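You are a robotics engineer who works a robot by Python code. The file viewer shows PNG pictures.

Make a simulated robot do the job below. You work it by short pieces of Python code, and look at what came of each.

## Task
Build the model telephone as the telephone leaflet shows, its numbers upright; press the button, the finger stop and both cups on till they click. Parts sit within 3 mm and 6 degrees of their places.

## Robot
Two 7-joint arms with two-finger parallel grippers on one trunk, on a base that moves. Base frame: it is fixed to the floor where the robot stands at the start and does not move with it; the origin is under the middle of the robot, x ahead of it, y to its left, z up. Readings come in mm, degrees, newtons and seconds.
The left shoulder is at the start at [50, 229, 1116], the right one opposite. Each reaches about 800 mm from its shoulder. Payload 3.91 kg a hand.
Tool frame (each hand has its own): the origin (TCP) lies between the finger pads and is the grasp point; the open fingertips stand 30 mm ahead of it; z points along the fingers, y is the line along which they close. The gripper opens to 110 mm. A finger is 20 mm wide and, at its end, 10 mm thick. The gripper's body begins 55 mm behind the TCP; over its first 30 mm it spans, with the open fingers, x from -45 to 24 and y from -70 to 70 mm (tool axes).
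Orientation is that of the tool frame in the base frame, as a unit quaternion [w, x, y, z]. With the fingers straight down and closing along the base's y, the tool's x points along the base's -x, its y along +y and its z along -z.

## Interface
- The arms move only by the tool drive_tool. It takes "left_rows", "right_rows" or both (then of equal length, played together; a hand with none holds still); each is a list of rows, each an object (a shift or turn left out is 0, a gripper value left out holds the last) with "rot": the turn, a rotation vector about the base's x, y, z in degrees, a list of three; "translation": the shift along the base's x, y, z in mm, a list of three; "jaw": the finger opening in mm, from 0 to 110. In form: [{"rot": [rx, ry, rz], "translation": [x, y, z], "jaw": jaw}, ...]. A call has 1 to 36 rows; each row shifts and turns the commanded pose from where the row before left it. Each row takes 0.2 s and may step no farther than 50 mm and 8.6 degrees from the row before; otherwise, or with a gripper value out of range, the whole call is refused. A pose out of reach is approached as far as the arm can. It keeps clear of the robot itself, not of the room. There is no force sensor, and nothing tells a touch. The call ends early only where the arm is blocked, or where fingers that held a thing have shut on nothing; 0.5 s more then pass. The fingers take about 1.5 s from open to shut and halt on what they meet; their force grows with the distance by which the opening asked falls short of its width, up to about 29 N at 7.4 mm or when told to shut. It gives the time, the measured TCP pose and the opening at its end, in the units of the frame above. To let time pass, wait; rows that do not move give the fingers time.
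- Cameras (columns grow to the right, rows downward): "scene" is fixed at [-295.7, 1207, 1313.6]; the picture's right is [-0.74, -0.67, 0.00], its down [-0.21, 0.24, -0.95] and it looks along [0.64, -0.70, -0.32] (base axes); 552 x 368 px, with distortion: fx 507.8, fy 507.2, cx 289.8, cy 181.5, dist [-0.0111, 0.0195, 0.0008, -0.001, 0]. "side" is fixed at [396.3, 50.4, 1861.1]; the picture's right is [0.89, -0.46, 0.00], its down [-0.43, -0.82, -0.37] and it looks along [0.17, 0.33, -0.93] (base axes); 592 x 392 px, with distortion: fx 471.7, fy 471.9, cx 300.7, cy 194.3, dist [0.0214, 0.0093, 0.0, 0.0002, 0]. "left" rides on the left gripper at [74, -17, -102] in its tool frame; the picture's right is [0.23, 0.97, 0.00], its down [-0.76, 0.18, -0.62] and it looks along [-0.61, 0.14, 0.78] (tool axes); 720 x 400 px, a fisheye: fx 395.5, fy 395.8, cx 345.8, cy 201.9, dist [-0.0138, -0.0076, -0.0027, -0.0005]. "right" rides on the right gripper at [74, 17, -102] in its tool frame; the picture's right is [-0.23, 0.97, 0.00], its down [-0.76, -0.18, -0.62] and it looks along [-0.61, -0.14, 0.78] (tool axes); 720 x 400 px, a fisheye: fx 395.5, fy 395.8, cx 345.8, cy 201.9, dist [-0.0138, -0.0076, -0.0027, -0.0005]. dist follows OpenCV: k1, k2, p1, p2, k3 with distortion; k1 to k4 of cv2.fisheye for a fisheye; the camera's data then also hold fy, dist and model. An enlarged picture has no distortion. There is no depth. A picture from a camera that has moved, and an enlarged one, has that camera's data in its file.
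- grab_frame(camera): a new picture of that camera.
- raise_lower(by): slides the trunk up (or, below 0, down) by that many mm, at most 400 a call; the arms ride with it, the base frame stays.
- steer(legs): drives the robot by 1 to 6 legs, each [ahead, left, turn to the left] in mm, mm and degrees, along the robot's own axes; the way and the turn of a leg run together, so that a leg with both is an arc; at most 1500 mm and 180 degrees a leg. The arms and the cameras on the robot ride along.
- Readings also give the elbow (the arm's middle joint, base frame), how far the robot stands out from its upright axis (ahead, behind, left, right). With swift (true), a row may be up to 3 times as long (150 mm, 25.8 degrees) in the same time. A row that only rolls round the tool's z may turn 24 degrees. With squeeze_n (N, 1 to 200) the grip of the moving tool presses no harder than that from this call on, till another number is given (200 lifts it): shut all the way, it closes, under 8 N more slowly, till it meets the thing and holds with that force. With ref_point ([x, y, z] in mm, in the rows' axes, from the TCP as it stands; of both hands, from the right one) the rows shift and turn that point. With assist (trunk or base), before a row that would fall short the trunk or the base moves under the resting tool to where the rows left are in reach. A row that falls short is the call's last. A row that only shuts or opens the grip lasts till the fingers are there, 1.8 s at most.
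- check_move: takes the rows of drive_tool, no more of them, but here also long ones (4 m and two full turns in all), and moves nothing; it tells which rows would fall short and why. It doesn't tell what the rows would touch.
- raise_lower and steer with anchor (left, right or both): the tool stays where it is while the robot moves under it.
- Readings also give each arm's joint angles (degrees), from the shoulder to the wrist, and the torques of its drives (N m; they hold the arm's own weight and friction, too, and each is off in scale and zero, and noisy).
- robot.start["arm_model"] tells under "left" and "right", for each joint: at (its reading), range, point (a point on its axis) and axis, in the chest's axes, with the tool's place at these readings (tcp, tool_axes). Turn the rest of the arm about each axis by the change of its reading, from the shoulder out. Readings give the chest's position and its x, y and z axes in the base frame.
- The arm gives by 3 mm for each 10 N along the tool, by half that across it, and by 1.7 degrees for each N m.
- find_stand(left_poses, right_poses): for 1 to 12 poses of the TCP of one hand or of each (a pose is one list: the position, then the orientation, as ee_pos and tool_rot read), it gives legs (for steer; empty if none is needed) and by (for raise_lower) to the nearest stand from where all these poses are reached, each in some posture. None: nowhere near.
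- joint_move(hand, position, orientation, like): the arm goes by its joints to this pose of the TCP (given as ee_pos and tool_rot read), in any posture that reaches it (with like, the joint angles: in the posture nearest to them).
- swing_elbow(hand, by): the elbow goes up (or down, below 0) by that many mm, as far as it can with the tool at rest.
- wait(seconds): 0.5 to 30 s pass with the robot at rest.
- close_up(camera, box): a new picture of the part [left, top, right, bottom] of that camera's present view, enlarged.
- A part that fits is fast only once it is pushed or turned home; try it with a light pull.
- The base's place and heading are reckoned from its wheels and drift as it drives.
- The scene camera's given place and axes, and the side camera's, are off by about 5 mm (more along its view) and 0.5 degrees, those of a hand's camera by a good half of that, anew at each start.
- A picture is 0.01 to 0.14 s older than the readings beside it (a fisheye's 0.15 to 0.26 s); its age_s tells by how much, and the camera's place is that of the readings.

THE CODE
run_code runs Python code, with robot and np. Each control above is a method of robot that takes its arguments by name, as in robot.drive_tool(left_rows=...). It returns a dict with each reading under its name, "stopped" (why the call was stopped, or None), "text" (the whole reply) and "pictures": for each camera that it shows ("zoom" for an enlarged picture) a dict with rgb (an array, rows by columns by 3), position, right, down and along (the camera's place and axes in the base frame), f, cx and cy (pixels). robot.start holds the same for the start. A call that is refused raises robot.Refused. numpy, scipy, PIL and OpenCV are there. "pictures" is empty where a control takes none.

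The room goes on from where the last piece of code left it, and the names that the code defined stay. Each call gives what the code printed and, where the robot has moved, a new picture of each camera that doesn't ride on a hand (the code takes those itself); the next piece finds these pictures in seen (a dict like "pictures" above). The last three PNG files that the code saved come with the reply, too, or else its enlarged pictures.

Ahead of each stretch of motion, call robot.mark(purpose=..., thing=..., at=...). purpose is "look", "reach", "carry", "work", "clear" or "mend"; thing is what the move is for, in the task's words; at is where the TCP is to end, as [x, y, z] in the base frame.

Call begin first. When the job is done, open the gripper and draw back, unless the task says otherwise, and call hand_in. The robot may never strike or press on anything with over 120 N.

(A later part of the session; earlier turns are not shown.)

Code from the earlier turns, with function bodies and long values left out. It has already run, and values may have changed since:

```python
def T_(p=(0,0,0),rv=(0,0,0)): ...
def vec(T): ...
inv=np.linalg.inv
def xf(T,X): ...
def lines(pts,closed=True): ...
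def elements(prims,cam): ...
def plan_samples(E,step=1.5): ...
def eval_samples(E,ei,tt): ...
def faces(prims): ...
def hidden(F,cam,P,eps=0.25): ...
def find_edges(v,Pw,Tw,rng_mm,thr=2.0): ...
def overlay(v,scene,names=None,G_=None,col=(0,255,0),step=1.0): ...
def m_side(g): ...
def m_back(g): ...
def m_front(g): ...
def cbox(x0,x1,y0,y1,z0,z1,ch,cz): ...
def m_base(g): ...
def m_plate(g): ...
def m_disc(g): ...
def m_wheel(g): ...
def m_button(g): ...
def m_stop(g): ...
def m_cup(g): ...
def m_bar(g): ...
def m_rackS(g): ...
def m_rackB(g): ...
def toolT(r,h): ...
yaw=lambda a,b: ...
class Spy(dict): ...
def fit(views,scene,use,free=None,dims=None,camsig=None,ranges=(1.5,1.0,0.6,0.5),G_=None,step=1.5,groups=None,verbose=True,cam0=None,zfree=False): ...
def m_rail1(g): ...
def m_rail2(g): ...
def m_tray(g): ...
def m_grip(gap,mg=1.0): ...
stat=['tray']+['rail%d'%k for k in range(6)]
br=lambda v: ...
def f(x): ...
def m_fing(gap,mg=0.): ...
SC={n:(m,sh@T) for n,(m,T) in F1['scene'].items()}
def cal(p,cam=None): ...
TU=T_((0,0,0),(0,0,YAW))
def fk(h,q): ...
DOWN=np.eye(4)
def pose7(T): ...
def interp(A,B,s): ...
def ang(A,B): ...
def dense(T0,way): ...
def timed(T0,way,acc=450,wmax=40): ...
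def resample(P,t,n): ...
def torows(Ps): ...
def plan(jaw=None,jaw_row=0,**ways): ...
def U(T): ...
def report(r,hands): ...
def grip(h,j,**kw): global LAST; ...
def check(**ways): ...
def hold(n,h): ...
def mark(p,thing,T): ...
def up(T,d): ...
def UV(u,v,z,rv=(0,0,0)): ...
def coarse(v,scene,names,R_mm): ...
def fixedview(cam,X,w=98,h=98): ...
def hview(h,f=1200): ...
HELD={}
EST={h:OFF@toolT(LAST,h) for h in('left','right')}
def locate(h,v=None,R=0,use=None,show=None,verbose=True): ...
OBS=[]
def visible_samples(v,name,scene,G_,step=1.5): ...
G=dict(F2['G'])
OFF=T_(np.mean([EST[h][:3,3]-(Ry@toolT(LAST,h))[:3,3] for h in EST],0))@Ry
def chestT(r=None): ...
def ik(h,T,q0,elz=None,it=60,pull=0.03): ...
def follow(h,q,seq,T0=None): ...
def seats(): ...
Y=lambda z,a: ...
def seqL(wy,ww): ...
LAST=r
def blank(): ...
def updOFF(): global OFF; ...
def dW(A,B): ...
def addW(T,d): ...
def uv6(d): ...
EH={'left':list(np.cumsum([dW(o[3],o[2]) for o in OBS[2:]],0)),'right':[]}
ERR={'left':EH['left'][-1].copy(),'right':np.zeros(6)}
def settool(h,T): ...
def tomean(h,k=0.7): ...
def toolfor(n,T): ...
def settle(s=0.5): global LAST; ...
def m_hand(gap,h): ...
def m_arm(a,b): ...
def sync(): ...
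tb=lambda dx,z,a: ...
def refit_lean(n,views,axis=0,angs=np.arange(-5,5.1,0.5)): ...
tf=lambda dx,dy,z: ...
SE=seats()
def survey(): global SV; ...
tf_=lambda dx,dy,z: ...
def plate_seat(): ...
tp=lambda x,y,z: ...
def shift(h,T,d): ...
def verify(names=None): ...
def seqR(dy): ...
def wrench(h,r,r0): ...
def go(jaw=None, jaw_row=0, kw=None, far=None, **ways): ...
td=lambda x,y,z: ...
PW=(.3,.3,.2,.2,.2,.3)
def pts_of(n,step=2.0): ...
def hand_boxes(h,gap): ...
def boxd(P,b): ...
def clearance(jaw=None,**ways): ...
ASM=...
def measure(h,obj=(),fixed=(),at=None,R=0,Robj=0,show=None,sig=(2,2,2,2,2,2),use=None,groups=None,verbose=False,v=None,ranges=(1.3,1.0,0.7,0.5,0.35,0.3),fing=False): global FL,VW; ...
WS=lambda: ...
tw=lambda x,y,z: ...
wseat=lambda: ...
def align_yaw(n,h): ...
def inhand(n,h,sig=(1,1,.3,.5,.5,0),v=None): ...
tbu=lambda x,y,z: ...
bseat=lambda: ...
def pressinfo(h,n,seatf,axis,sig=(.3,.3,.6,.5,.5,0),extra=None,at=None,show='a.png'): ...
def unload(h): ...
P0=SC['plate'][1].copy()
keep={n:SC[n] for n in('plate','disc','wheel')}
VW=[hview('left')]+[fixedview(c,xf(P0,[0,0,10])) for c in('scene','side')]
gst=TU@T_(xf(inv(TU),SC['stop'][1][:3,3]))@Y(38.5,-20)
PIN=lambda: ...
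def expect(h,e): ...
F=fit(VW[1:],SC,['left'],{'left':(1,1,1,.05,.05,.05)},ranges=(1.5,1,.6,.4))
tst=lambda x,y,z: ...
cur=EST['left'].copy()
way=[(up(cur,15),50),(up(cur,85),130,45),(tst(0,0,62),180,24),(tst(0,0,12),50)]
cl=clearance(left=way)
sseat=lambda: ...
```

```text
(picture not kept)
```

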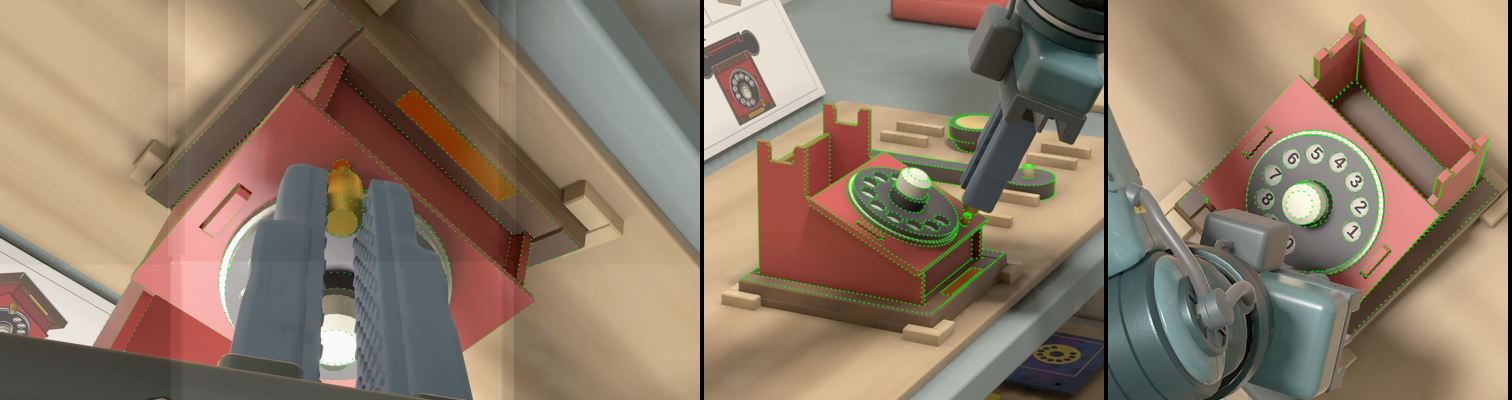

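```python
mark('work','finger stop',tst(0,0,0))
free_r=LAST;err_free=ERR['left'].copy()
go(left=[(tst(0,0.1,9.5),10,1),(tst(0,0.1,-1.0),10)]);settle()
def pressinfo(h,n,seatf,axis,sig=(.3,.3,.6,.5,.5,0),extra=None,at=None,show='a.png',groups=None):
    measure(h,dict({n:sig},**(extra or {'plate':(.5,.5,.5,.4,.4,.4)})),['scene','side'],at=at if at is not None else xf(SC['plate'][1],[0,0,10]),R=4,show=show,groups=groups)
    print('to seat',seatf(),'give along axis %.2f'%((ERR[h]-err_free)[:3]@axis),'force',wrench(h,LAST,free_r)[:3])
GRP={'disc':'plate','wheel':'plate','button':'plate'}
pressinfo('left','stop',sseat,SC['plate'][1][:3,2],groups=GRP,show=None)
if sseat()[2]<0.7:
    go(left=[(shift('left',SC['plate'][1],(0,0.3,-4.6)),8)]);settle()
    settool('left',shift('left',SC['plate'][1],(0,0,4.0)))
    pressinfo('left','stop',sseat,SC['plate'][1][:3,2],groups=GRP,extra={'plate':(.7,.7,.5,.4,.4,.4),'base':(.7,.7,0,0,0,.4),'s1':ASM['s1'],'s2':ASM['s2']})
```

```text
rows 7
left t=152.7 read(uv) [534.44  93.9  884.91  -6.69 -24.91  29.74] read-aim(tool) [-1.02  0.27  0.65  0.16 -0.1  -0.25] gap 9.7 q [  92.   10. -103.  121.   61.  -88.  144.] stopped: None
left true [533.01  92.64 886.14  -6.54 -24.91  29.72] miss [-0.47 -0.51  0.97] ERR [-4.14 -4.81  1.05  0.32 -0.21  0.24] sd [0.09 0.13 0.06] hits 687/801
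   stop uv [549.84  92.74 849.78  -6.51 -24.47  29.86] sd [0.2  0.11 0.38] hits ['48/52', '1/8']
     in hand [ -0.39   0.2  -40.06   0.17   0.4    0.14]
   plate uv [581.89 121.07 861.29   0.14 -25.24   0.16] sd [0.03 0.03 0.04] hits ['184/203', '217/226', '175/216']
to seat [ 0.19  0.39 -0.66 -0.05  0.22  0.19] give along axis 1.08 force [-0.21 -2.13  1.81]
rows 3
left t=153.9 read(uv) [534.56  93.96 884.71  -6.69 -24.92  29.63] read-aim(tool) [-1.2   0.48 -2.64  0.15  0.04  0.05] gap 9.7 q [  92.   10. -103.  121.   61.  -88.  143.] stopped: None
left true [533.11  92.61 885.76  -6.78 -25.03  29.65] miss [-0.16 -0.34  0.16] ERR [-6.   -5.16  4.83  0.14 -0.39  0.15] sd [0.11 0.14 0.08] hits 742/791
   stop uv [550.33  92.73 849.15  -6.59 -24.44  29.81] sd [0.21 0.11 0.4 ] hits ['46/52']
     in hand [ -0.2    0.28 -40.45   0.36   0.5    0.12]
   plate uv [582.02 120.92 861.25   0.28 -25.56   0.14] sd [0.04 0.06 0.04] hits ['182/200', '220/229', '181/219']
   base uv [598.06 122.1  807.2    0.     0.    -0.01] sd [0.05 0.06 0.  ] hits ['275/281', '219/254', '103/162']
   s1 uv [600.81 166.97 813.22   0.73  -0.04   0.19] sd [0.07 0.14 0.06] hits ['28/28', '149/190', '148/151']
   s2 uv [601.    76.87 813.16   0.73  -0.06   0.05] sd [0.09 0.08 0.06] hits ['100/101', '120/140', '165/170']
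to seat [ 0.31  0.49 -1.09 -0.28  0.54  0.22] give along axis 5.29 force [-3.99 -2.11 10.66]
at 154 s; pictures: scene, side, z.png, a.png
```

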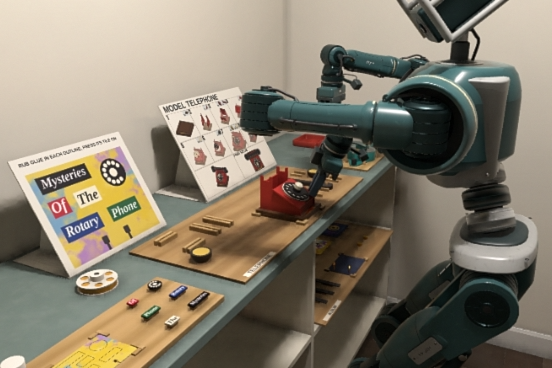

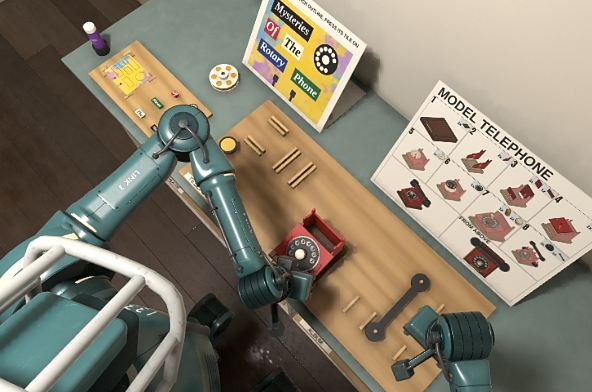

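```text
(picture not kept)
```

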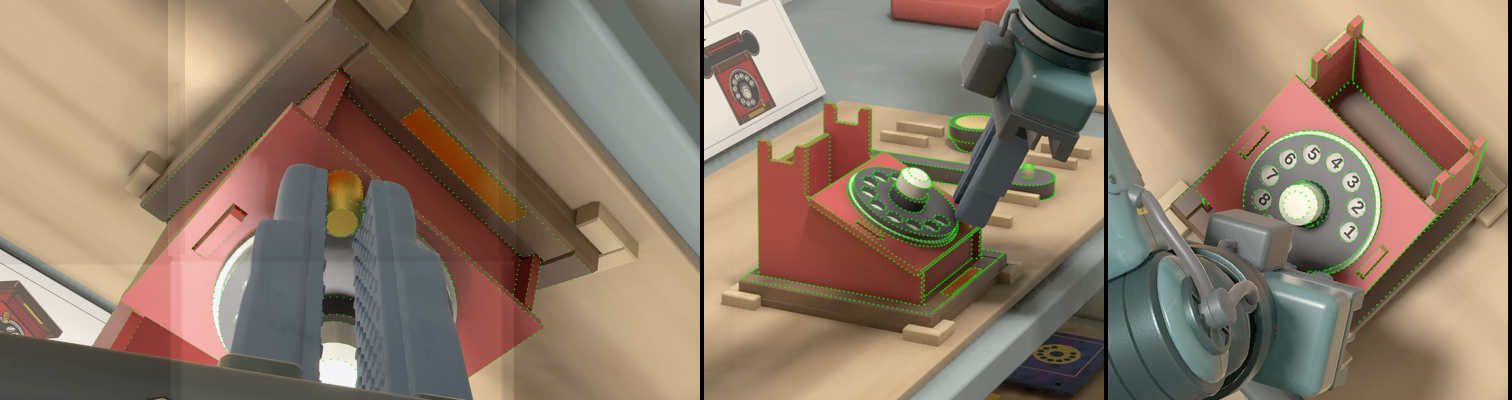

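```python
print('stop seat in hand',vec(DOWN@inv(EST['left'])@PIN()@T_((0,0,0),(0,0,30))))
SC['stop']=(m_stop,PIN()@T_((0,0,0),(0,0,30)));hold('stop','left')
P0=SC['plate'][1].copy();E0=EST['left'].copy();unload('left')
keep={n:SC[n] for n in('plate','disc','wheel','button')}
tgt=EST['left'].copy();tgt[:3,3]=E0[:3,3]+P0[:3,:3]@[0,0.7,1.8]
go(left=[(tgt,10)]);settle()
def pullfit(h,parent,fam,P0,at):
    global VW
    VW=[hview(h)]+[fixedview(c,at) for c in('scene','side')];best=None;g={n:parent for n in fam if n!=parent}
    for dz in(0,0.8,1.6,2.4):
        sc=dict(SC);sc.update({n:(m,T_(P0[:3,2]*dz)@T) for n,(m,T) in keep.items()})
        F=fit(VW[1:],sc,fam,{parent:(.7,.7,.7,1,1,.4)},groups=g,ranges=(1.3,1,.6,.4),verbose=False)
        s=sum((abs(b['r'])/b['ppm']<0.3).sum() for b in F['blocks'])
        if best is None or s>best[0]:best=(s,F['scene'])
    for n in keep:SC[n]=best[1][n]
    print('fixed cams: lifted',vec(inv(P0)@SC[parent][1]),best[0]);EH[h].append(0);OBS.append(0)
    measure(h,{parent:PW},v=VW,groups=g,R=3)
pullfit('left','plate',list(keep),P0,xf(P0,[0,0,10]))
print('hand rose',P0[:3,:3].T@(EST['left'][:3,3]-E0[:3,3]),'pin rose',xf(inv(P0),PIN()[:3,3])-[G['pix'],G['piy'],4],'stop to seat',sseat())
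```

```text
stop seat in hand [ -0.72   0.01 -39.37   0.33  -0.11  -0.1 ]
rows 4
left t=155.5 read(uv) [534.91  96.26 886.61  -6.54 -24.7   29.75] read-aim(tool) [-3.21  1.56  1.81 -0.03  0.06 -0.24] gap 9.7 q [  92.   10. -103.  121.   62.  -88.  143.] stopped: None
fixed cams: lifted [0.19 1.   0.93 0.03 0.35 0.22] 1319
left true [533.11  92.82 886.72  -6.43 -24.81  29.78] miss [ 0.78 -0.47 -0.67] ERR [-2.89 -4.78 -0.59  0.38 -0.09  0.32] sd [0.09 0.13 0.07] hits 684/818
   plate uv [581.75 121.45 861.97   0.28 -25.21   0.34] sd [0.03 0.03 0.04] hits ['191/210', '222/231', '199/248']
hand rose [0.42 0.22 0.86] pin rose [0.19 0.41 0.96] stop to seat [ 0.02  0.   -0.09  0.25 -0.06 -0.14]
at 156 s; pictures: scene, side, z.png
```

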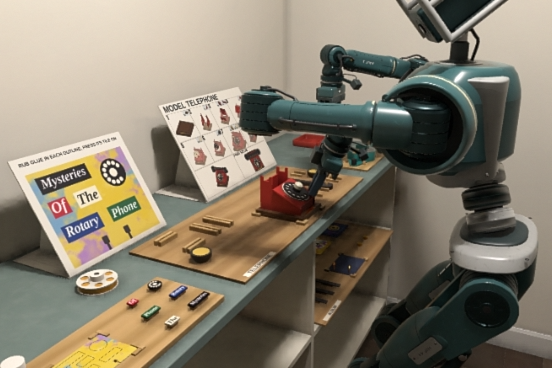

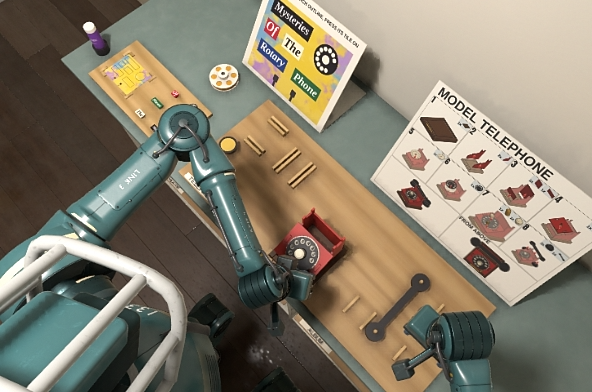

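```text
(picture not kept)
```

```python
go(left=[(shift('left',P0,(0,0.4,-1.0)),10)])
mark('clear','finger stop',EST['left']@T_((0,0,-50)))
HELD.pop('stop');grip('left',24)
for n,(m,T) in keep.items():SC[n]=(m,T_(P0[:3,1]*0.6)@T)
SC['stop']=(m_stop,PIN()@T_((0,0,0),(0,0,30)));GRP['stop']='plate'
measure('left',{'plate':(.7,.7,.5,.6,.6,.4),'s1':ASM['s1'],'s2':ASM['s2']},['scene','side'],at=xf(P0,[0,0,10]),groups=GRP,R=3)
verify(['cup1','bar'])
gc1=TU@T_(xf(inv(TU),SC['cup1'][1][:3,3]))@Y(37,0)
cur=EST['left'].copy()
way=[(cur@T_((0,0,-85)),90,28),(UV(560,270,965),190,60),(up(gc1,80),190,40),(gc1,60)]
cl=clearance(jaw={'left':66},left=way)
_chest=chestT
chestT=lambda r=None:T_(TU[:3,:3]@[0,-110,0])@_chest()
qL=follow('left',[88,60,-100,96,88,-78,35],[('cup1 high',UV(600,300,1000)),('mid',UV(560,80,1000,(0,0,-10))),('put',UV(581,-99,857,(0,0,-20))),('up',UV(575,20,1010,(-20,0,-10))),('pre',UV(574,110,1030,(-90,0,0))),('handover',UV(574,15,1030,(-90,0,0))),('turned',UV(620,110,1030,(0,0,-60))),('bar put',UV(641,122,932,(0,0,-90)))])
qR=follow('right',LAST['right_joint angles'],[('cup2',UV(658,-183,845)),('put',UV(731,-97,857)),('bar',UV(670,-98,839)),('up',UV(650,-90,960)),('handover',UV(600,-30,1030,(90,0,0))),('back',UV(590,-130,1030,(90,0,0)))],UV(600,-280,1000))
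chestT=_chest
```

```text
rows 1
left t=156.3 read(uv) [534.97  96.13 886.91  -6.56 -24.81  29.75] read-aim(tool) [-2.98  1.62 -0.37  0.12  0.03  0.01] gap 9.7 q [  92.   10. -103.  121.   62.  -88.  143.] stopped: None
left t=156.9 read(uv) [534.88  93.98 885.81  -6.56 -24.81  29.75] read-aim(tool) [-1.41  0.04  0.58  0.12  0.03  0.01] gap 23.5 q [  92.   10. -103.  121.   62.  -88.  143.] stopped: None
left true [532.95  93.31 886.18  -6.56 -24.75  29.74] miss [-0.59  0.08  0.36] ERR [-3.48 -4.7  -0.23  0.26 -0.06  0.25] sd [0.09 0.12 0.07] hits 810/888
   plate uv [581.66 121.74 861.27   0.07 -25.07   0.31] sd [0.03 0.03 0.04] hits ['152/171', '217/223', '183/225']
   s1 uv [600.22 167.1  813.22   0.02  -0.     0.28] sd [0.07 0.13 0.06] hits ['28/28', '156/189', '150/152']
   s2 uv [600.79  76.91 813.16   0.05  -0.04  -0.14] sd [0.09 0.06 0.06] hits ['86/86', '118/135', '165/170']
 v0 scene cup1:217/261/0.05 bar:139/167/0.06
 v1 side cup1:183/192/0.03 bar:416/471/0.06
left rows 21 wheel 6 (tip,row 0); stop 6 (tip,row 0); disc 10 (tip,row 0); cup1 10 (tip,row 20); plate 11 (tip,row 0); s2 12 (tip,row 0); front 19 (tip,row 0); button 23 (tip,row 0); base 30 (tip,row 0); rackfront 30 (tip,row 21); s1 34 (tip,row 0); right 168 (rail,row 4)
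cup1 high    [105.  63. -95. 109.  99. -96.  45.] err 0.0 elbow [ 376.  497. 1153.]
mid          [108.  31. -96. 113. 106. -88.  70.] err 0.0 elbow [ 489.  372. 1197.]
put          [ 85.  -3. -96.  82.  86. -83.  65.] err 0.0 elbow [ 535.  196. 1084.]
up           [ 95.  31. -82. 109. 104. -79.  68.] err 0.0 elbow [ 501.  371. 1142.]
pre          [ 21.  34. -10. 114. 119. -69.  36.] err 0.0 elbow [334. 399. 878.]
handover     [ 25.  22. -21. 116. 103. -63.  44.] err 0.0 elbow [366. 337. 858.]
turned       [109.  32. -95. 100. 107. -92.   7.] err 0.0 elbow [ 484.  378. 1202.]
bar put      [ 96.  33. -96.  99.  95. -86. -26.] err 0.0 elbow [ 494.  384. 1140.]
cup2         [  86.   41.  -98.   96.  -95.   80. -124.] err 0.0 elbow [ 479. -418. 1091.]
put          [  87.   20.  -98.   70.  -90.   81. -129.] err 0.0 elbow [ 530. -315. 1095.]
bar          [  86.   27.  -99.   88.  -93.   79. -117.] err 0.0 elbow [ 517. -350. 1089.]
up           [ 102.   28.  -99.   95.  -80.   86. -114.] err 0.0 elbow [ 510. -355. 1170.]
handover     [  30.   29.  -25.  111.  -69.   59. -141.] err 0.0 elbow [ 386. -370.  882.]
back         [  20.   27.   -2.  111.  -65.   79. -142.] err 0.0 elbow [ 347. -370.  860.]
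at 157 s; pictures: scene, side, z.png
```

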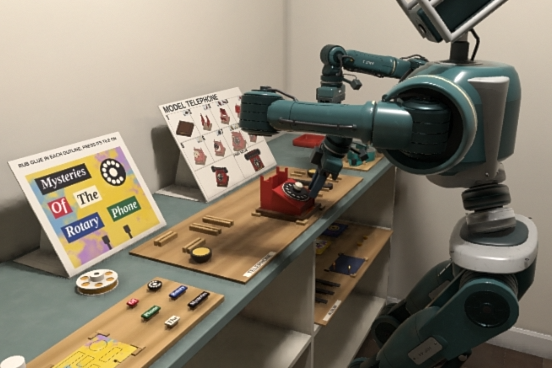

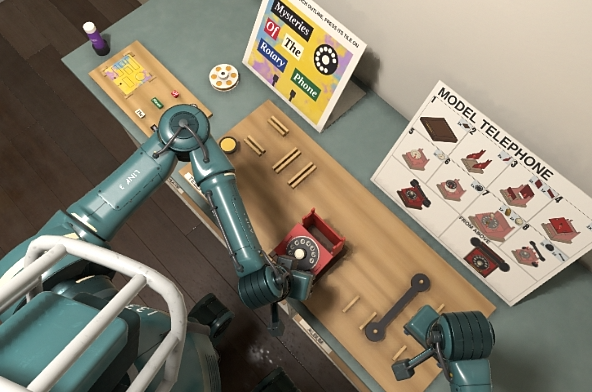

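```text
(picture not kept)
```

```python
expect('left',(-3.0,-3.8,0.2));cur=EST['left'].copy()
way=[(cur@T_((0,0,-85)),90,28),(UV(560,270,965),190,60),(up(gc1,80),190,40),(gc1,60)]
mark('reach','first cup',gc1)
go(jaw={'left':66},jaw_row=6,left=way);settle()
measure('left',{'cup1':(.3,.3,0,0,0,0)},['scene','side'],at=xf(SC['cup1'][1],[0,0,25]),R=4,show='a.png')
print('grasp off',vec(inv(gc1)@EST['left']))
def audit(names=('base','s1','s2','back','front','plate','disc','wheel','button','stop'),views=None):
    global SE
    sg=dict(ASM,wheel=(.7,.7,.5,.4,.4,2),button=(.5,.5,.5,1,1,0),stop=(.5,.5,.5,1,1,0),bar=(1,1,1,1,1,1),cup1=(.5,.5,.5,1,1,0),cup2=(.5,.5,.5,1,1,0),back=(.5,.7,.1,.1,1,.3),front=(.5,.7,.1,.1,1,.3))
    F=fit(views or survey(),SC,list(names),{n:sg[n] for n in names},ranges=(1.3,1,.7,.5,.4,.3))
    for n in names:SC[n]=F['scene'][n]
    SE=seats();P=SE['plate']
    SE.update(disc=P@T_((0,0,4)),wheel=P@T_((0,0,7),(0,0,55)),button=P@T_((0,0,19.85),(0,0,-80)),stop=P@T_((G['pix'],G['piy'],4),(0,0,30)))
    for n in names:
        if n in SE:print('%-7s'%n,vec(inv(SE[n])@SC[n][1]))
audit()
```

```text
rows 21
left t=161.5 read(uv) [646.16 452.39 843.01   0.02   0.11  -0.01] read-aim(tool) [-2.18 -0.6   1.19 -0.02  0.11  0.01] gap 65.1 q [ 83.  61. -96.  95.  86. -79.  34.] stopped: None
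left true [644.91 451.46 843.41  -0.01   0.1    0.01] miss [ 0.93 -1.53 -0.8 ] ERR [-2.07 -5.33 -0.6   0.24  0.04  0.26] sd [0.28 0.27 0.13] hits 223/229
   cup1 uv [644.02 452.98 807.2    0.     0.   -16.13] sd [0.07 0.07 0.  ] hits ['209/215', '158/184', '87/104']
grasp off [-0.93 -1.53  0.8   0.01  0.1  -0.01]
 v0 scene base:208/251/0.05 s1:49/55/0.05 s2:28/29/0.05 front:10/11/0.01 plate:142/147/0.06 disc:53/55/0.11 wheel:95/125/0.10 stop:39/58/0.13
 v1 side base:224/295/0.07 s1:159/170/0.03 s2:185/198/0.04 back:92/117/0.08 plate:227/285/0.07 disc:125/143/0.09 wheel:260/429/0.06 button:105/105/0.02 stop:52/69/0.10
s1      [-0.41 -0.01  0.01  0.    0.02  0.24]
s2      [ 0.15 -0.32 -0.04 -0.03 -0.03 -0.16]
back    [ 0.05 -0.58  0.13  0.06  0.11 -0.32]
front   [ 0.11 -0.17  0.23  0.12  0.25  0.03]
plate   [-0.51 -0.33  0.06  0.18  0.02  0.27]
disc    [-0.93 -0.7   0.24 -0.04  0.01  0.15]
wheel   [-0.93  0.54  0.16 -0.03 -0.18  0.23]
button  [ 0.29 -0.56  0.15 -0.11  0.2   0.26]
stop    [-0.63 -0.37  0.11  0.12  0.19  0.26]
at 162 s; pictures: scene, side, a.png
```

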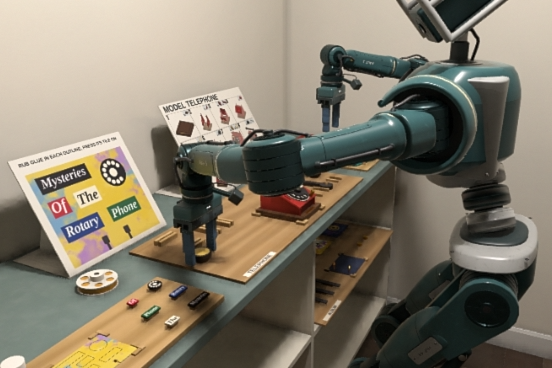

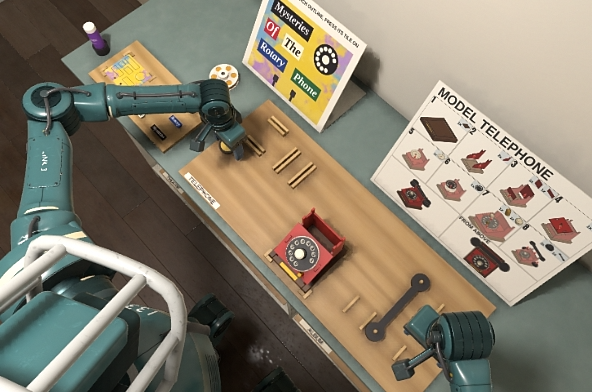

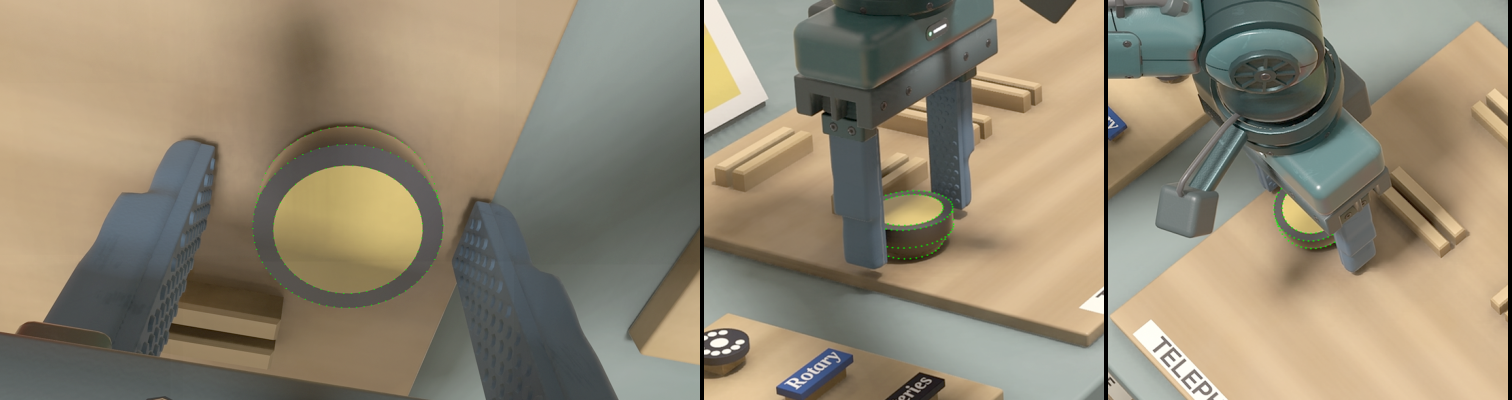

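```python
go(jaw={'left':0},left=[(EST['left']@T_((0.6,1.2,-0.3)),10)]);settle()
align_yaw('cup1','left');SC['cup1']=(m_cup,T_(EST['left'][:3,1]*((EST['left'][:3,3]-SC['cup1'][1][:3,3])@EST['left'][:3,1]))@SC['cup1'][1]);hold('cup1','left')
v=inhand('cup1','left',sig=(1,1,.7,.5,.5,0))
assert 42<LAST['left_finger_gap']<47
PEG=lambda s:SC['bar'][1]@T_((s*75,0,12))
mark('carry','first cup',toolfor('cup1',PEG(-1)@T_((0,0,0),(0,0,-20))))
cur=EST['left'].copy()
go(left=[(up(cur,15),50),(up(cur,100),140,55),(UV(590,340,990),170)])
r0=LAST;r=robot.steer(legs=[[0,-110,0]]);LAST=r;print(r['stopped'],r['robot x, y, heading'],r0['robot x, y, heading'])
baseT=lambda r:T_((*r['robot x, y, heading'][:2],0),(0,0,r['robot x, y, heading'][2]))
settle();Dl=OFF@baseT(LAST)@inv(baseT(r0))@inv(OFF)
for h in EST:EST[h]=Dl@EST[h]
sync()
for h in('left','right'):
    e0=ERR[h].copy();measure(h,R=9,verbose=True);print(uv6(ERR[h]-e0),'true-read',uv6(dW(OFF@toolT(LAST,h),EST[h])))
```

```text
rows 1
left t=163.0 read(uv) [645.46 453.94 843.81   0.02   0.11  -0.01] read-aim(tool) [-1.15  1.29 -0.11 -0.03  0.01  0.02] gap 44.3 q [ 83.  61. -96.  95.  86. -79.  34.] stopped: None
 v0 left cup1:229/239/0.03
in hand [ -0.43   0.02 -36.33   0.1    0.02   0.  ] [0.12 0.07 0.14 0.21 0.18 0.  ]
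rows 10
left t=165.9 read(uv) [589.4  343.31 989.31   0.02   0.11   0.1 ] read-aim(tool) [ 0.6   3.31  0.69 -0.02  0.11 -0.1 ] gap 44.3 q [ 99.  56. -89. 114.  98. -96.  58.] stopped: None
None [171.3, 46.0, 16.5] [142.5, 153.9, 16.6]
 v0 left base:115/119/0.03 s1:157/160/0.04 s2:100/102/0.02 back:116/117/0.14 plate:120/121/0.07 disc:65/70/0.03 wheel:195/203/0.09 button:14/14/0.02 tray:40/40/0.01
left true [589.18 231.53 989.67   0.07   0.03   0.12] miss [ 0.82  4.22 -0.33] ERR [-1.25 -1.11 -0.93  0.32  0.07  0.48] sd [0.08 0.13 0.05] hits 922/946
[ 0.82  4.22 -0.33  0.07  0.03  0.22] true-read [-0.32 -2.2   0.55  0.06 -0.08  0.02]
 v0 right cup2:201/217/0.02 bar:231/253/0.05 tray:11/39/0.04 rail2:54/54/0.03 rail3:15/15/0.07 rail5:3/3/0.25
right true [ 601.95 -281.4  1001.17    0.     -0.15    0.2 ] miss [4.48 1.3  1.17] ERR [ 1.74 -1.48  0.79  0.44 -0.03  0.27] sd [0.26 0.26 0.31] hits 515/581
[ 4.48  1.3   1.17  0.   -0.15  0.3 ] true-read [-2.79 -2.59  1.76 -0.08  0.09 -0.01]
at 168 s; pictures: scene, side, z.png
```

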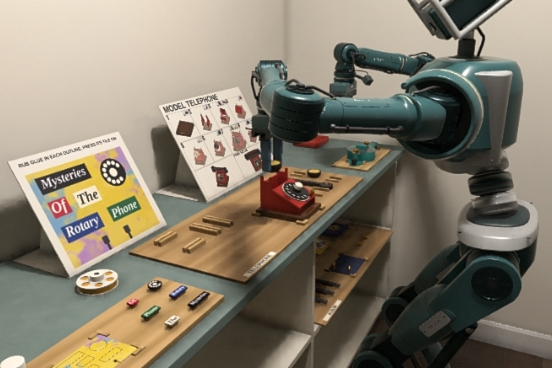

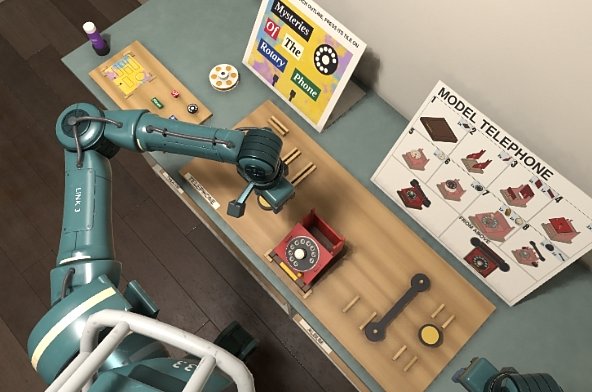

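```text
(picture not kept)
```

```python
for h in EH:EH[h]=EH[h][-1:]
F=fit(survey(),SC,['bar','cup2'],{'bar':(1,1,0,0,0,1),'cup2':(1,1,0,0,0,0)});print(F['x'])
assert abs(F['x']['p','bar']).max()<0.5
tc1=lambda x,y,z:toolfor('cup1',PEG(-1)@T_((x,y,z),(0,0,-20)))
way=[(UV(581,-90,975,(0,0,-19)),180,60),(tc1(0,0,13),65)]
cl=clearance(left=way);c=check(left=way+[(tc1(0,0,-7),)])
assert 'every row' in c['text'] and cl['left']['right']>50 and min(cl['left'][k] for k in('s1','s2','button'))>25
go(left=way);settle()
BW=(.5,.5,0,0,0,.4)
measure('left',{'cup1':(.3,.3,.3,.3,.5,0),'bar':BW},['scene','side'],at=xf(SC['bar'][1],[-10,0,20]),R=4,show='a.png')
c1seat=lambda:vec(inv(PEG(-1))@SC['cup1'][1]@T_((0,0,0),(0,0,20)))
print('to seat',c1seat())
```

```text
v0 scene bar:194/226/0.04 cup2:183/266/0.11
 v1 side bar:412/471/0.06 cup2:178/222/0.04
{('p', 'bar'): array([ 0.04,  0.01,  0.  ,  0.  ,  0.  , -0.02]), ('p', 'cup2'): array([0.03, 0.01, 0.  , 0.  , 0.  , 0.  ])}
left rows 17 bar 13 (cup1,row 17); rail1 19 (cup1,row 17); right 68 (wrist,row 17)
every row is in reach
rows 17
left t=172.7 read(uv) [583.65 -95.5  869.01  -0.08   0.24 -19.09] read-aim(tool) [-0.65  4.26 -0.48  0.02  0.24 -0.2 ] gap 44.3 q [ 88.  -2. -98.  83.  89. -82.  66.] stopped: None
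left true [582.1  -98.22 868.82  -0.08   0.17 -19.07] miss [0.47 1.09 0.28] ERR [-0.78 -0.02 -0.65  0.37  0.24  0.71] sd [0.17 0.21 0.06] hits 345/353
   cup1 uv [581.52 -98.1  832.59   0.01   0.24 -19.09] sd [0.07 0.06 0.05] hits ['196/214', '135/172', '53/67']
     in hand [ -0.48  -0.01 -36.23   0.08   0.08  -0.02]
   bar uv [656.19 -98.25 807.2    0.     0.     0.73] sd [0.05 0.03 0.  ] hits ['132/134', '180/213', '171/207']
to seat [ 0.35  1.1  13.39  0.05  0.23  0.18]
at 173 s; pictures: scene, side, a.png
```

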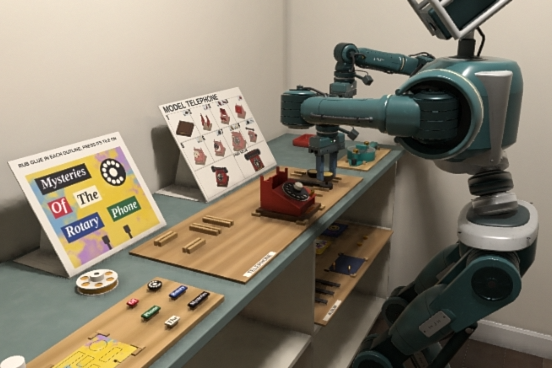

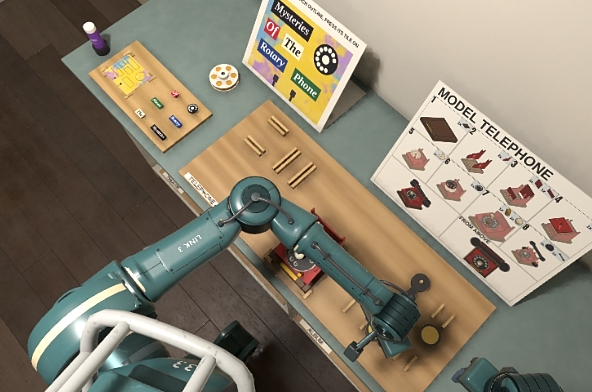

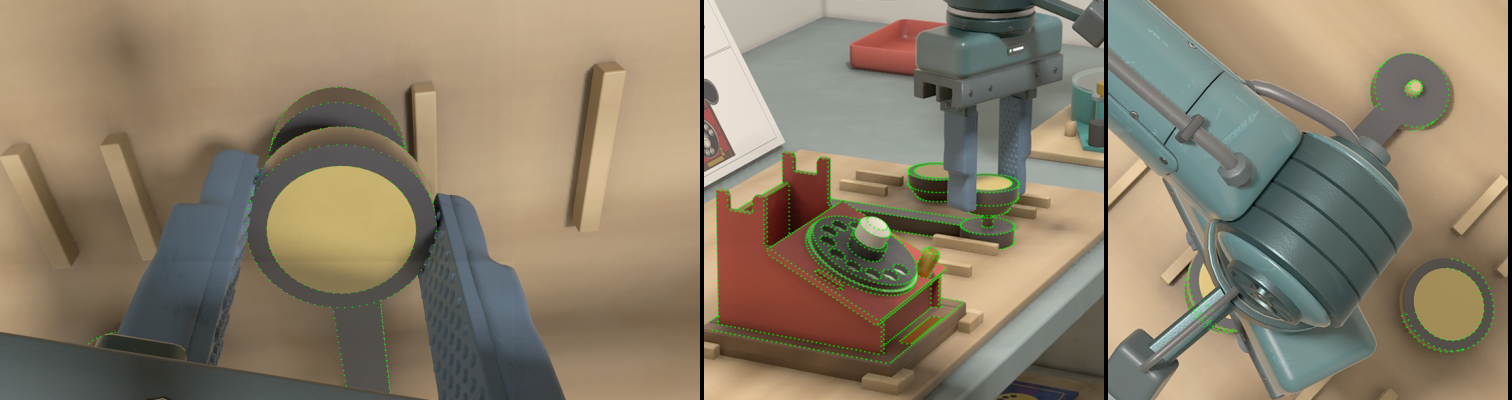

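```python
mark('work','first cup',tc1(0,0,0))
free_r=LAST;err_free=ERR['left'].copy();ZZ=np.array([0,0,1.])
go(left=[(tc1(0,0.15,10.3),10,1),(tc1(0,0.15,-1.0),12)]);settle()
atb=xf(SC['bar'][1],[-10,0,20])
pressinfo('left','cup1',c1seat,ZZ,extra={'bar':BW},at=atb,show=None)
if c1seat()[2]<0.8:
    go(left=[(up(EST['left'],-6),9)]);settle()
    settool('left',up(EST['left'],5.5))
    pressinfo('left','cup1',c1seat,ZZ,extra={'bar':BW},at=atb)
```

```text
rows 7
left t=174.8 read(uv) [583.21 -95.58 855.41  -0.36  -0.07 -19.55] read-aim(tool) [-0.33  3.89 -0.99  0.26 -0.04  0.31] gap 44.3 q [ 86.  -2. -98.  82.  87. -81.  65.] stopped: None
left true [581.6  -99.05 855.58  -0.41  -0.18 -19.58] miss [-0.01  0.1   1.15] ERR [-0.8   0.08  0.49  0.04  0.19  0.37] sd [0.18 0.24 0.06] hits 292/297
   cup1 uv [581.22 -99.17 819.32  -0.33  -0.1  -19.57] sd [0.07 0.07 0.06] hits ['197/214', '122/172', '32/54']
     in hand [ -0.47  -0.   -36.25   0.06   0.09   0.01]
   bar uv [656.19 -98.24 807.2    0.     0.     0.75] sd [0.05 0.04 0.  ] hits ['96/97', '128/138', '155/193']
to seat [ 0.02  0.06  0.12 -0.34 -0.04 -0.32] give along axis 1.15 force [ 0.8  -0.48  2.89]
rows 4
left t=176.2 read(uv) [583.15 -95.77 855.21  -0.37  -0.18 -19.67] read-aim(tool) [-0.39  3.57 -5.66 -0.03  0.    0.09] gap 44.4 q [ 86.  -2. -98.  82.  87. -81.  65.] stopped: None
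left true [581.61 -99.3  855.31  -0.44  -0.29 -19.61] miss [ 0.01 -0.25  0.23] ERR [-0.79 -0.17  6.22 -0.01  0.08  0.33] sd [0.18 0.24 0.06] hits 295/299
   cup1 uv [581.19 -99.38 819.18  -0.17   0.04 -19.66] sd [0.08 0.07 0.06] hits ['196/214', '120/172', '29/50']
     in hand [ -0.59   0.02 -36.12   0.2    0.38  -0.04]
   bar uv [656.19 -98.21 807.2    0.     0.     0.89] sd [0.05 0.04 0.  ] hits ['99/100', '128/140', '158/196']
to seat [-0.   -0.01 -0.02 -0.16  0.07 -0.55] give along axis 6.88 force [ 0.54 -0.38 15.2 ]
at 177 s; pictures: scene, side, z.png, a.png
```

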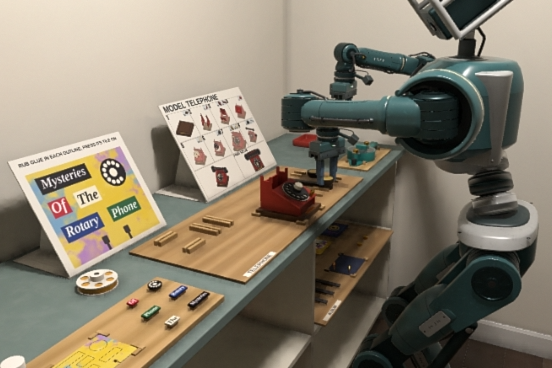

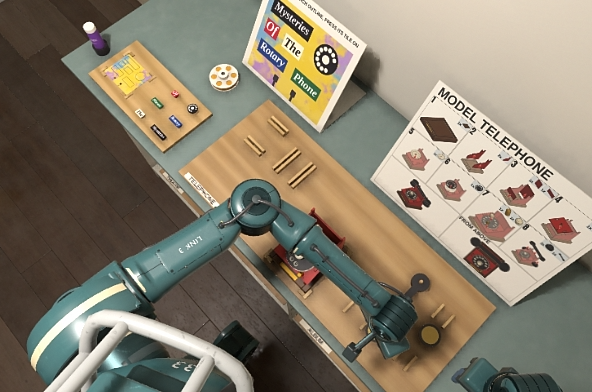

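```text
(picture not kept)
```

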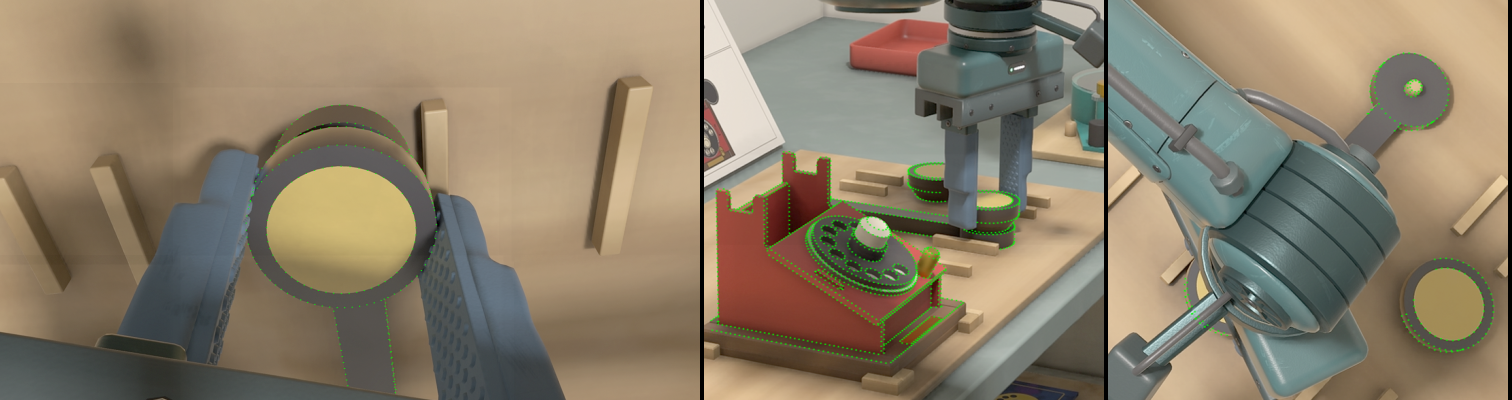

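```python
def barpull(h,cup,fam):
    global keep,VW
    P0=SC['bar'][1].copy();E0=EST[h].copy();unload(h)
    tgt=EST[h].copy();tgt[:3,3]=E0[:3,3]+[0,0,2.8]
    go(**{h:[(tgt,12)]});settle()
    VW=[hview(h)]+[fixedview(c,atb) for c in('scene','side')];best=None;g={n:'bar' for n in fam};s_=-1 if cup=='cup1' else 1
    for dz,tilt in((0,0),(2.8,0),(1.3,0.95),(2,0),(1,0.7)):
        Dm=P0@T_((0,0,dz),(0,-s_*tilt,0))@inv(P0);sc=dict(SC);sc.update({n:(SC[n][0],Dm@SC[n][1]) for n in ['bar']+fam})
        F=fit(VW,sc,['bar']+fam+stat,{'bar':(.7,.7,.7,.5,.5,.4)},camsig=[(1,1,1,.2,.2,.2),None,None],groups=g,ranges=(1.3,1,.6,.4),verbose=False)
        s=sum((abs(b['r'])/b['ppm']<0.3).sum() for b in F['blocks'])
        if best is None or s>best[0]:best=(s,F['scene'])
    for n in ['bar']+fam:SC[n]=best[1][n]
    EH[h].append(0);OBS.append(0)
    measure(h,{cup:(.3,.3,.3,1,1,0),'bar':(.5,.5,.5,.5,.5,.4)},v=VW,groups=g,R=3,show='a.png')
    print('hand rose',EST[h][2,3]-E0[2,3],'bar ends rose (near, far)',[round(PEG(s)[2,3]-G['Z']-12,2) for s in(-1,1)],'cup on bar',vec(inv(PEG(s_))@SC[cup][1]))
    return E0,P0
E0,B0=barpull('left','cup1',[])
```

```text
rows 5
left t=178.2 read(uv) [583.07 -97.52 855.81  -0.34   0.05 -19.55] read-aim(tool) [-0.79  2.16  2.29  0.27  0.07  0.3 ] gap 44.3 q [ 86.  -2. -98.  83.  87. -81.  65.] stopped: None
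left true [581.12 -99.46 856.98  -0.48  -0.14 -19.58] miss [-0.49 -0.16 -1.12] ERR [-1.27 -0.18 -1.77 -0.03  0.23  0.37] sd [0.19 0.24 0.06] hits 283/293
   cup1 uv [580.54 -99.53 820.93  -0.19   0.31 -19.59] sd [0.08 0.07 0.06] hits ['196/215', '123/169', '28/46']
     in hand [ -0.66   0.02 -36.05   0.21   0.49  -0.01]
   bar uv [655.51 -98.35 808.5   -0.14   0.3    0.92] sd [0.05 0.05 0.07] hits ['92/98', '110/154', '159/198']
hand rose 1.6782667174867356 bar ends rose (near, far) [np.float64(1.7), np.float64(0.9)] cup on bar [ -0.04  -0.01   0.03  -0.     0.03 -20.51]
at 179 s; pictures: scene, side, a.png
```

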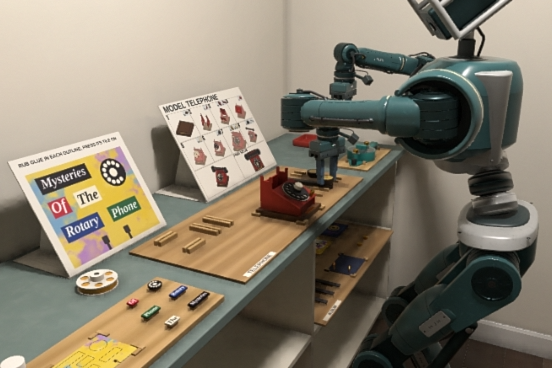

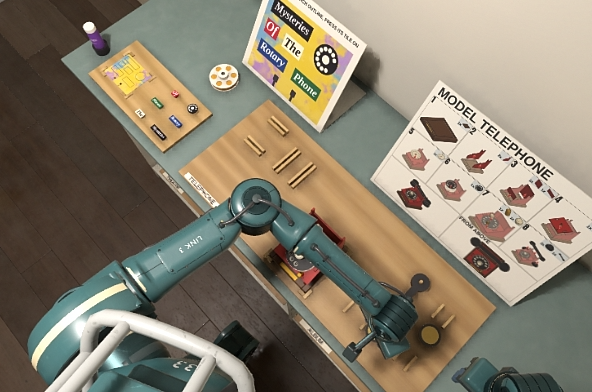

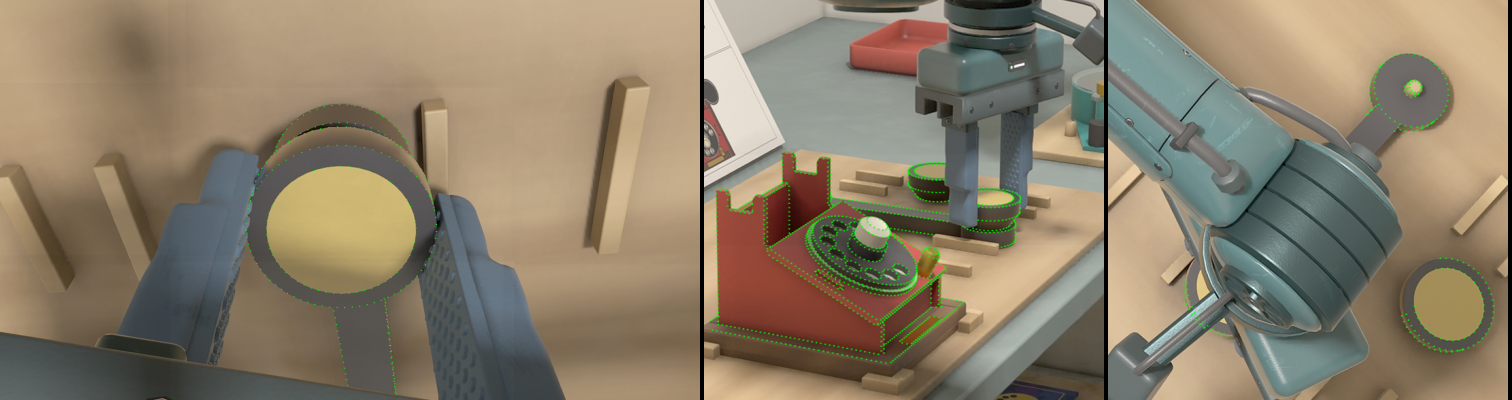

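```python
go(left=[(up(EST['left'],-2.2),10)])
mark('clear','first cup',up(EST['left'],60))
HELD.pop('cup1');grip('left',62)
def flat(T):
    return T_((T[0,3],T[1,3],G['Z']),(0,0,vec(T)[5]))
SC['bar']=(m_bar,flat(SC['bar'][1]));SC['cup1']=(m_cup,PEG(-1))
measure('left',{'bar':BW,'cup2':(.3,.3,0,0,0,0)},['scene','side'],at=atb,groups={'cup1':'bar'},R=3)
gc2=TU@T_(xf(inv(TU),SC['cup2'][1][:3,3]))@Y(37,0)
pre=UV(575,120,1040,(-90,0,0));cur=EST['left'].copy()
lw=[(up(cur,150),130,70),(UV(575,20,1045,(-35,0,-8)),170,40),(pre,170)]
rw=[(UV(640,-250,985),60,20),(up(gc2,75),80,35),(gc2,50)]
cl=clearance(left=lw,right=rw);c=check(left=lw+[(UV(575,10,1040,(-90,0,0)),),(UV(620,100,1030,(0,0,-50)),),(UV(641,122,925,(0,0,-90)),)],right=rw+[(gc2,)]*3)
```

```text
rows 2
left t=179.2 read(uv) [582.31 -96.89 855.81  -0.36  -0.07 -19.55] read-aim(tool) [-0.27  2.82 -1.05 -0.11  0.09 -0.03] gap 44.3 q [ 86.  -2. -98.  83.  87. -81.  65.] stopped: None
left t=180.0 read(uv) [582.19 -96.95 855.71  -0.47  -0.05 -19.67] read-aim(tool) [-0.17  2.71 -0.95  0.01  0.09  0.09] gap 62.0 q [ 86.  -2. -98.  83.  87. -81.  65.] stopped: None
left true [581.23 -99.46 855.66  -0.45  -0.23 -19.59] miss [0.11 0.   0.88] ERR [-1.17 -0.18 -0.9  -0.01  0.14  0.36] sd [0.17 0.2  0.06] hits 483/501
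   bar uv [655.86 -98.25 807.2    0.     0.     0.95] sd [0.05 0.04 0.  ] hits ['96/97', '124/133', '158/196']
   cup2 uv [ 658.16 -183.06  807.2     0.      0.    -16.13] sd [0.07 0.06 0.  ] hits ['103/132', '152/162']
left rows 19 cup1 8 (tip,row 0); rail1 14 (tip,row 0); bar 15 (tip,row 0); rail4 24 (tip,row 0); rail0 34 (tip,row 0); right 39 (wrist,row 5)
right rows 19 cup2 10 (tip,row 17); rail2 27 (tip,row 19); rail3 31 (tip,row 19); bar 33 (tip,row 18); left 39 (rail,row 5)
every row is in reach
at 180 s; pictures: scene, side, z.png
```

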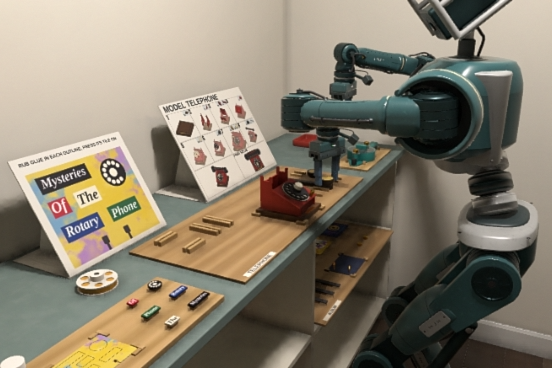

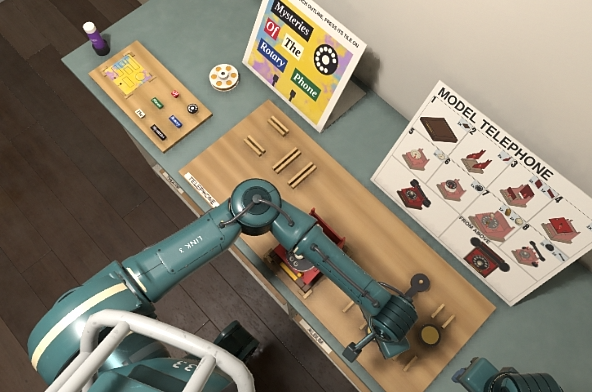

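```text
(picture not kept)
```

```python
rw=[(UV(660,-275,975),55,20),(up(gc2,75),110,35),(gc2,55)]
cl=clearance(left=lw,right=rw);assert cl['left']['right']>55
mark('reach','second cup',gc2)
go(jaw={'left':34},jaw_row=6,left=lw,right=rw);settle()
print(LAST['left_elbow'],xf(inv(TU)@OFF,LAST['left_elbow']))
measure('right',{'cup2':(.3,.3,0,0,0,0),'bar':BW},['scene','side'],at=xf(SC['bar'][1],[10,-30,20]),groups={'cup1':'bar'},R=4,show='a.png')
print('grasp off',vec(inv(gc2)@EST['right']))
```

```text
left rows 19 cup1 8 (tip,row 0); rail1 14 (tip,row 0); bar 15 (tip,row 0); rail4 24 (tip,row 0); rail0 34 (tip,row 0); right 65 (wrist,row 4)
right rows 19 cup2 10 (tip,row 17); rail2 27 (tip,row 19); rail3 31 (tip,row 19); bar 33 (tip,row 18); left 65 (rail,row 4)
rows 19
left t=184.9 read(uv) [ 576.    124.22 1038.71  -89.6     0.01   -0.1 ] read-aim(tool) [-1.    1.29 -4.22 -0.4   0.07  0.06] gap 34.6 q [ 37.  60. -40. 114. 149. -51.  14.] stopped: None
right t=184.9 read(uv) [ 661.54 -180.14  845.21   -0.06   -0.45    0.22] read-aim(tool) [-3.38  2.92 -1.01  0.06 -0.45 -0.22] gap 65.6 q [  79.   41.  -89.   96. -100.   84. -124.] stopped: None
[189.0, 563.0, 992.8] [339.78 490.08 991.81]
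right true [ 659.19 -182.8   845.02   -0.06   -0.34    0.21] miss [1.03 0.26 0.81] ERR [ 2.77 -1.23  1.6   0.37 -0.37  0.47] sd [0.2  0.21 0.1 ] hits 428/444
   cup2 uv [ 658.06 -182.97  807.2     0.      0.    -16.13] sd [0.08 0.05 0.  ] hits ['213/213', '89/113']
   bar uv [655.81 -98.25 807.2    0.     0.     0.92] sd [0.08 0.04 0.  ] hits ['114/130', '269/302']
grasp off [-1.03  0.26 -0.81  0.06 -0.34 -0.21]
at 185 s; pictures: scene, side, a.png
```

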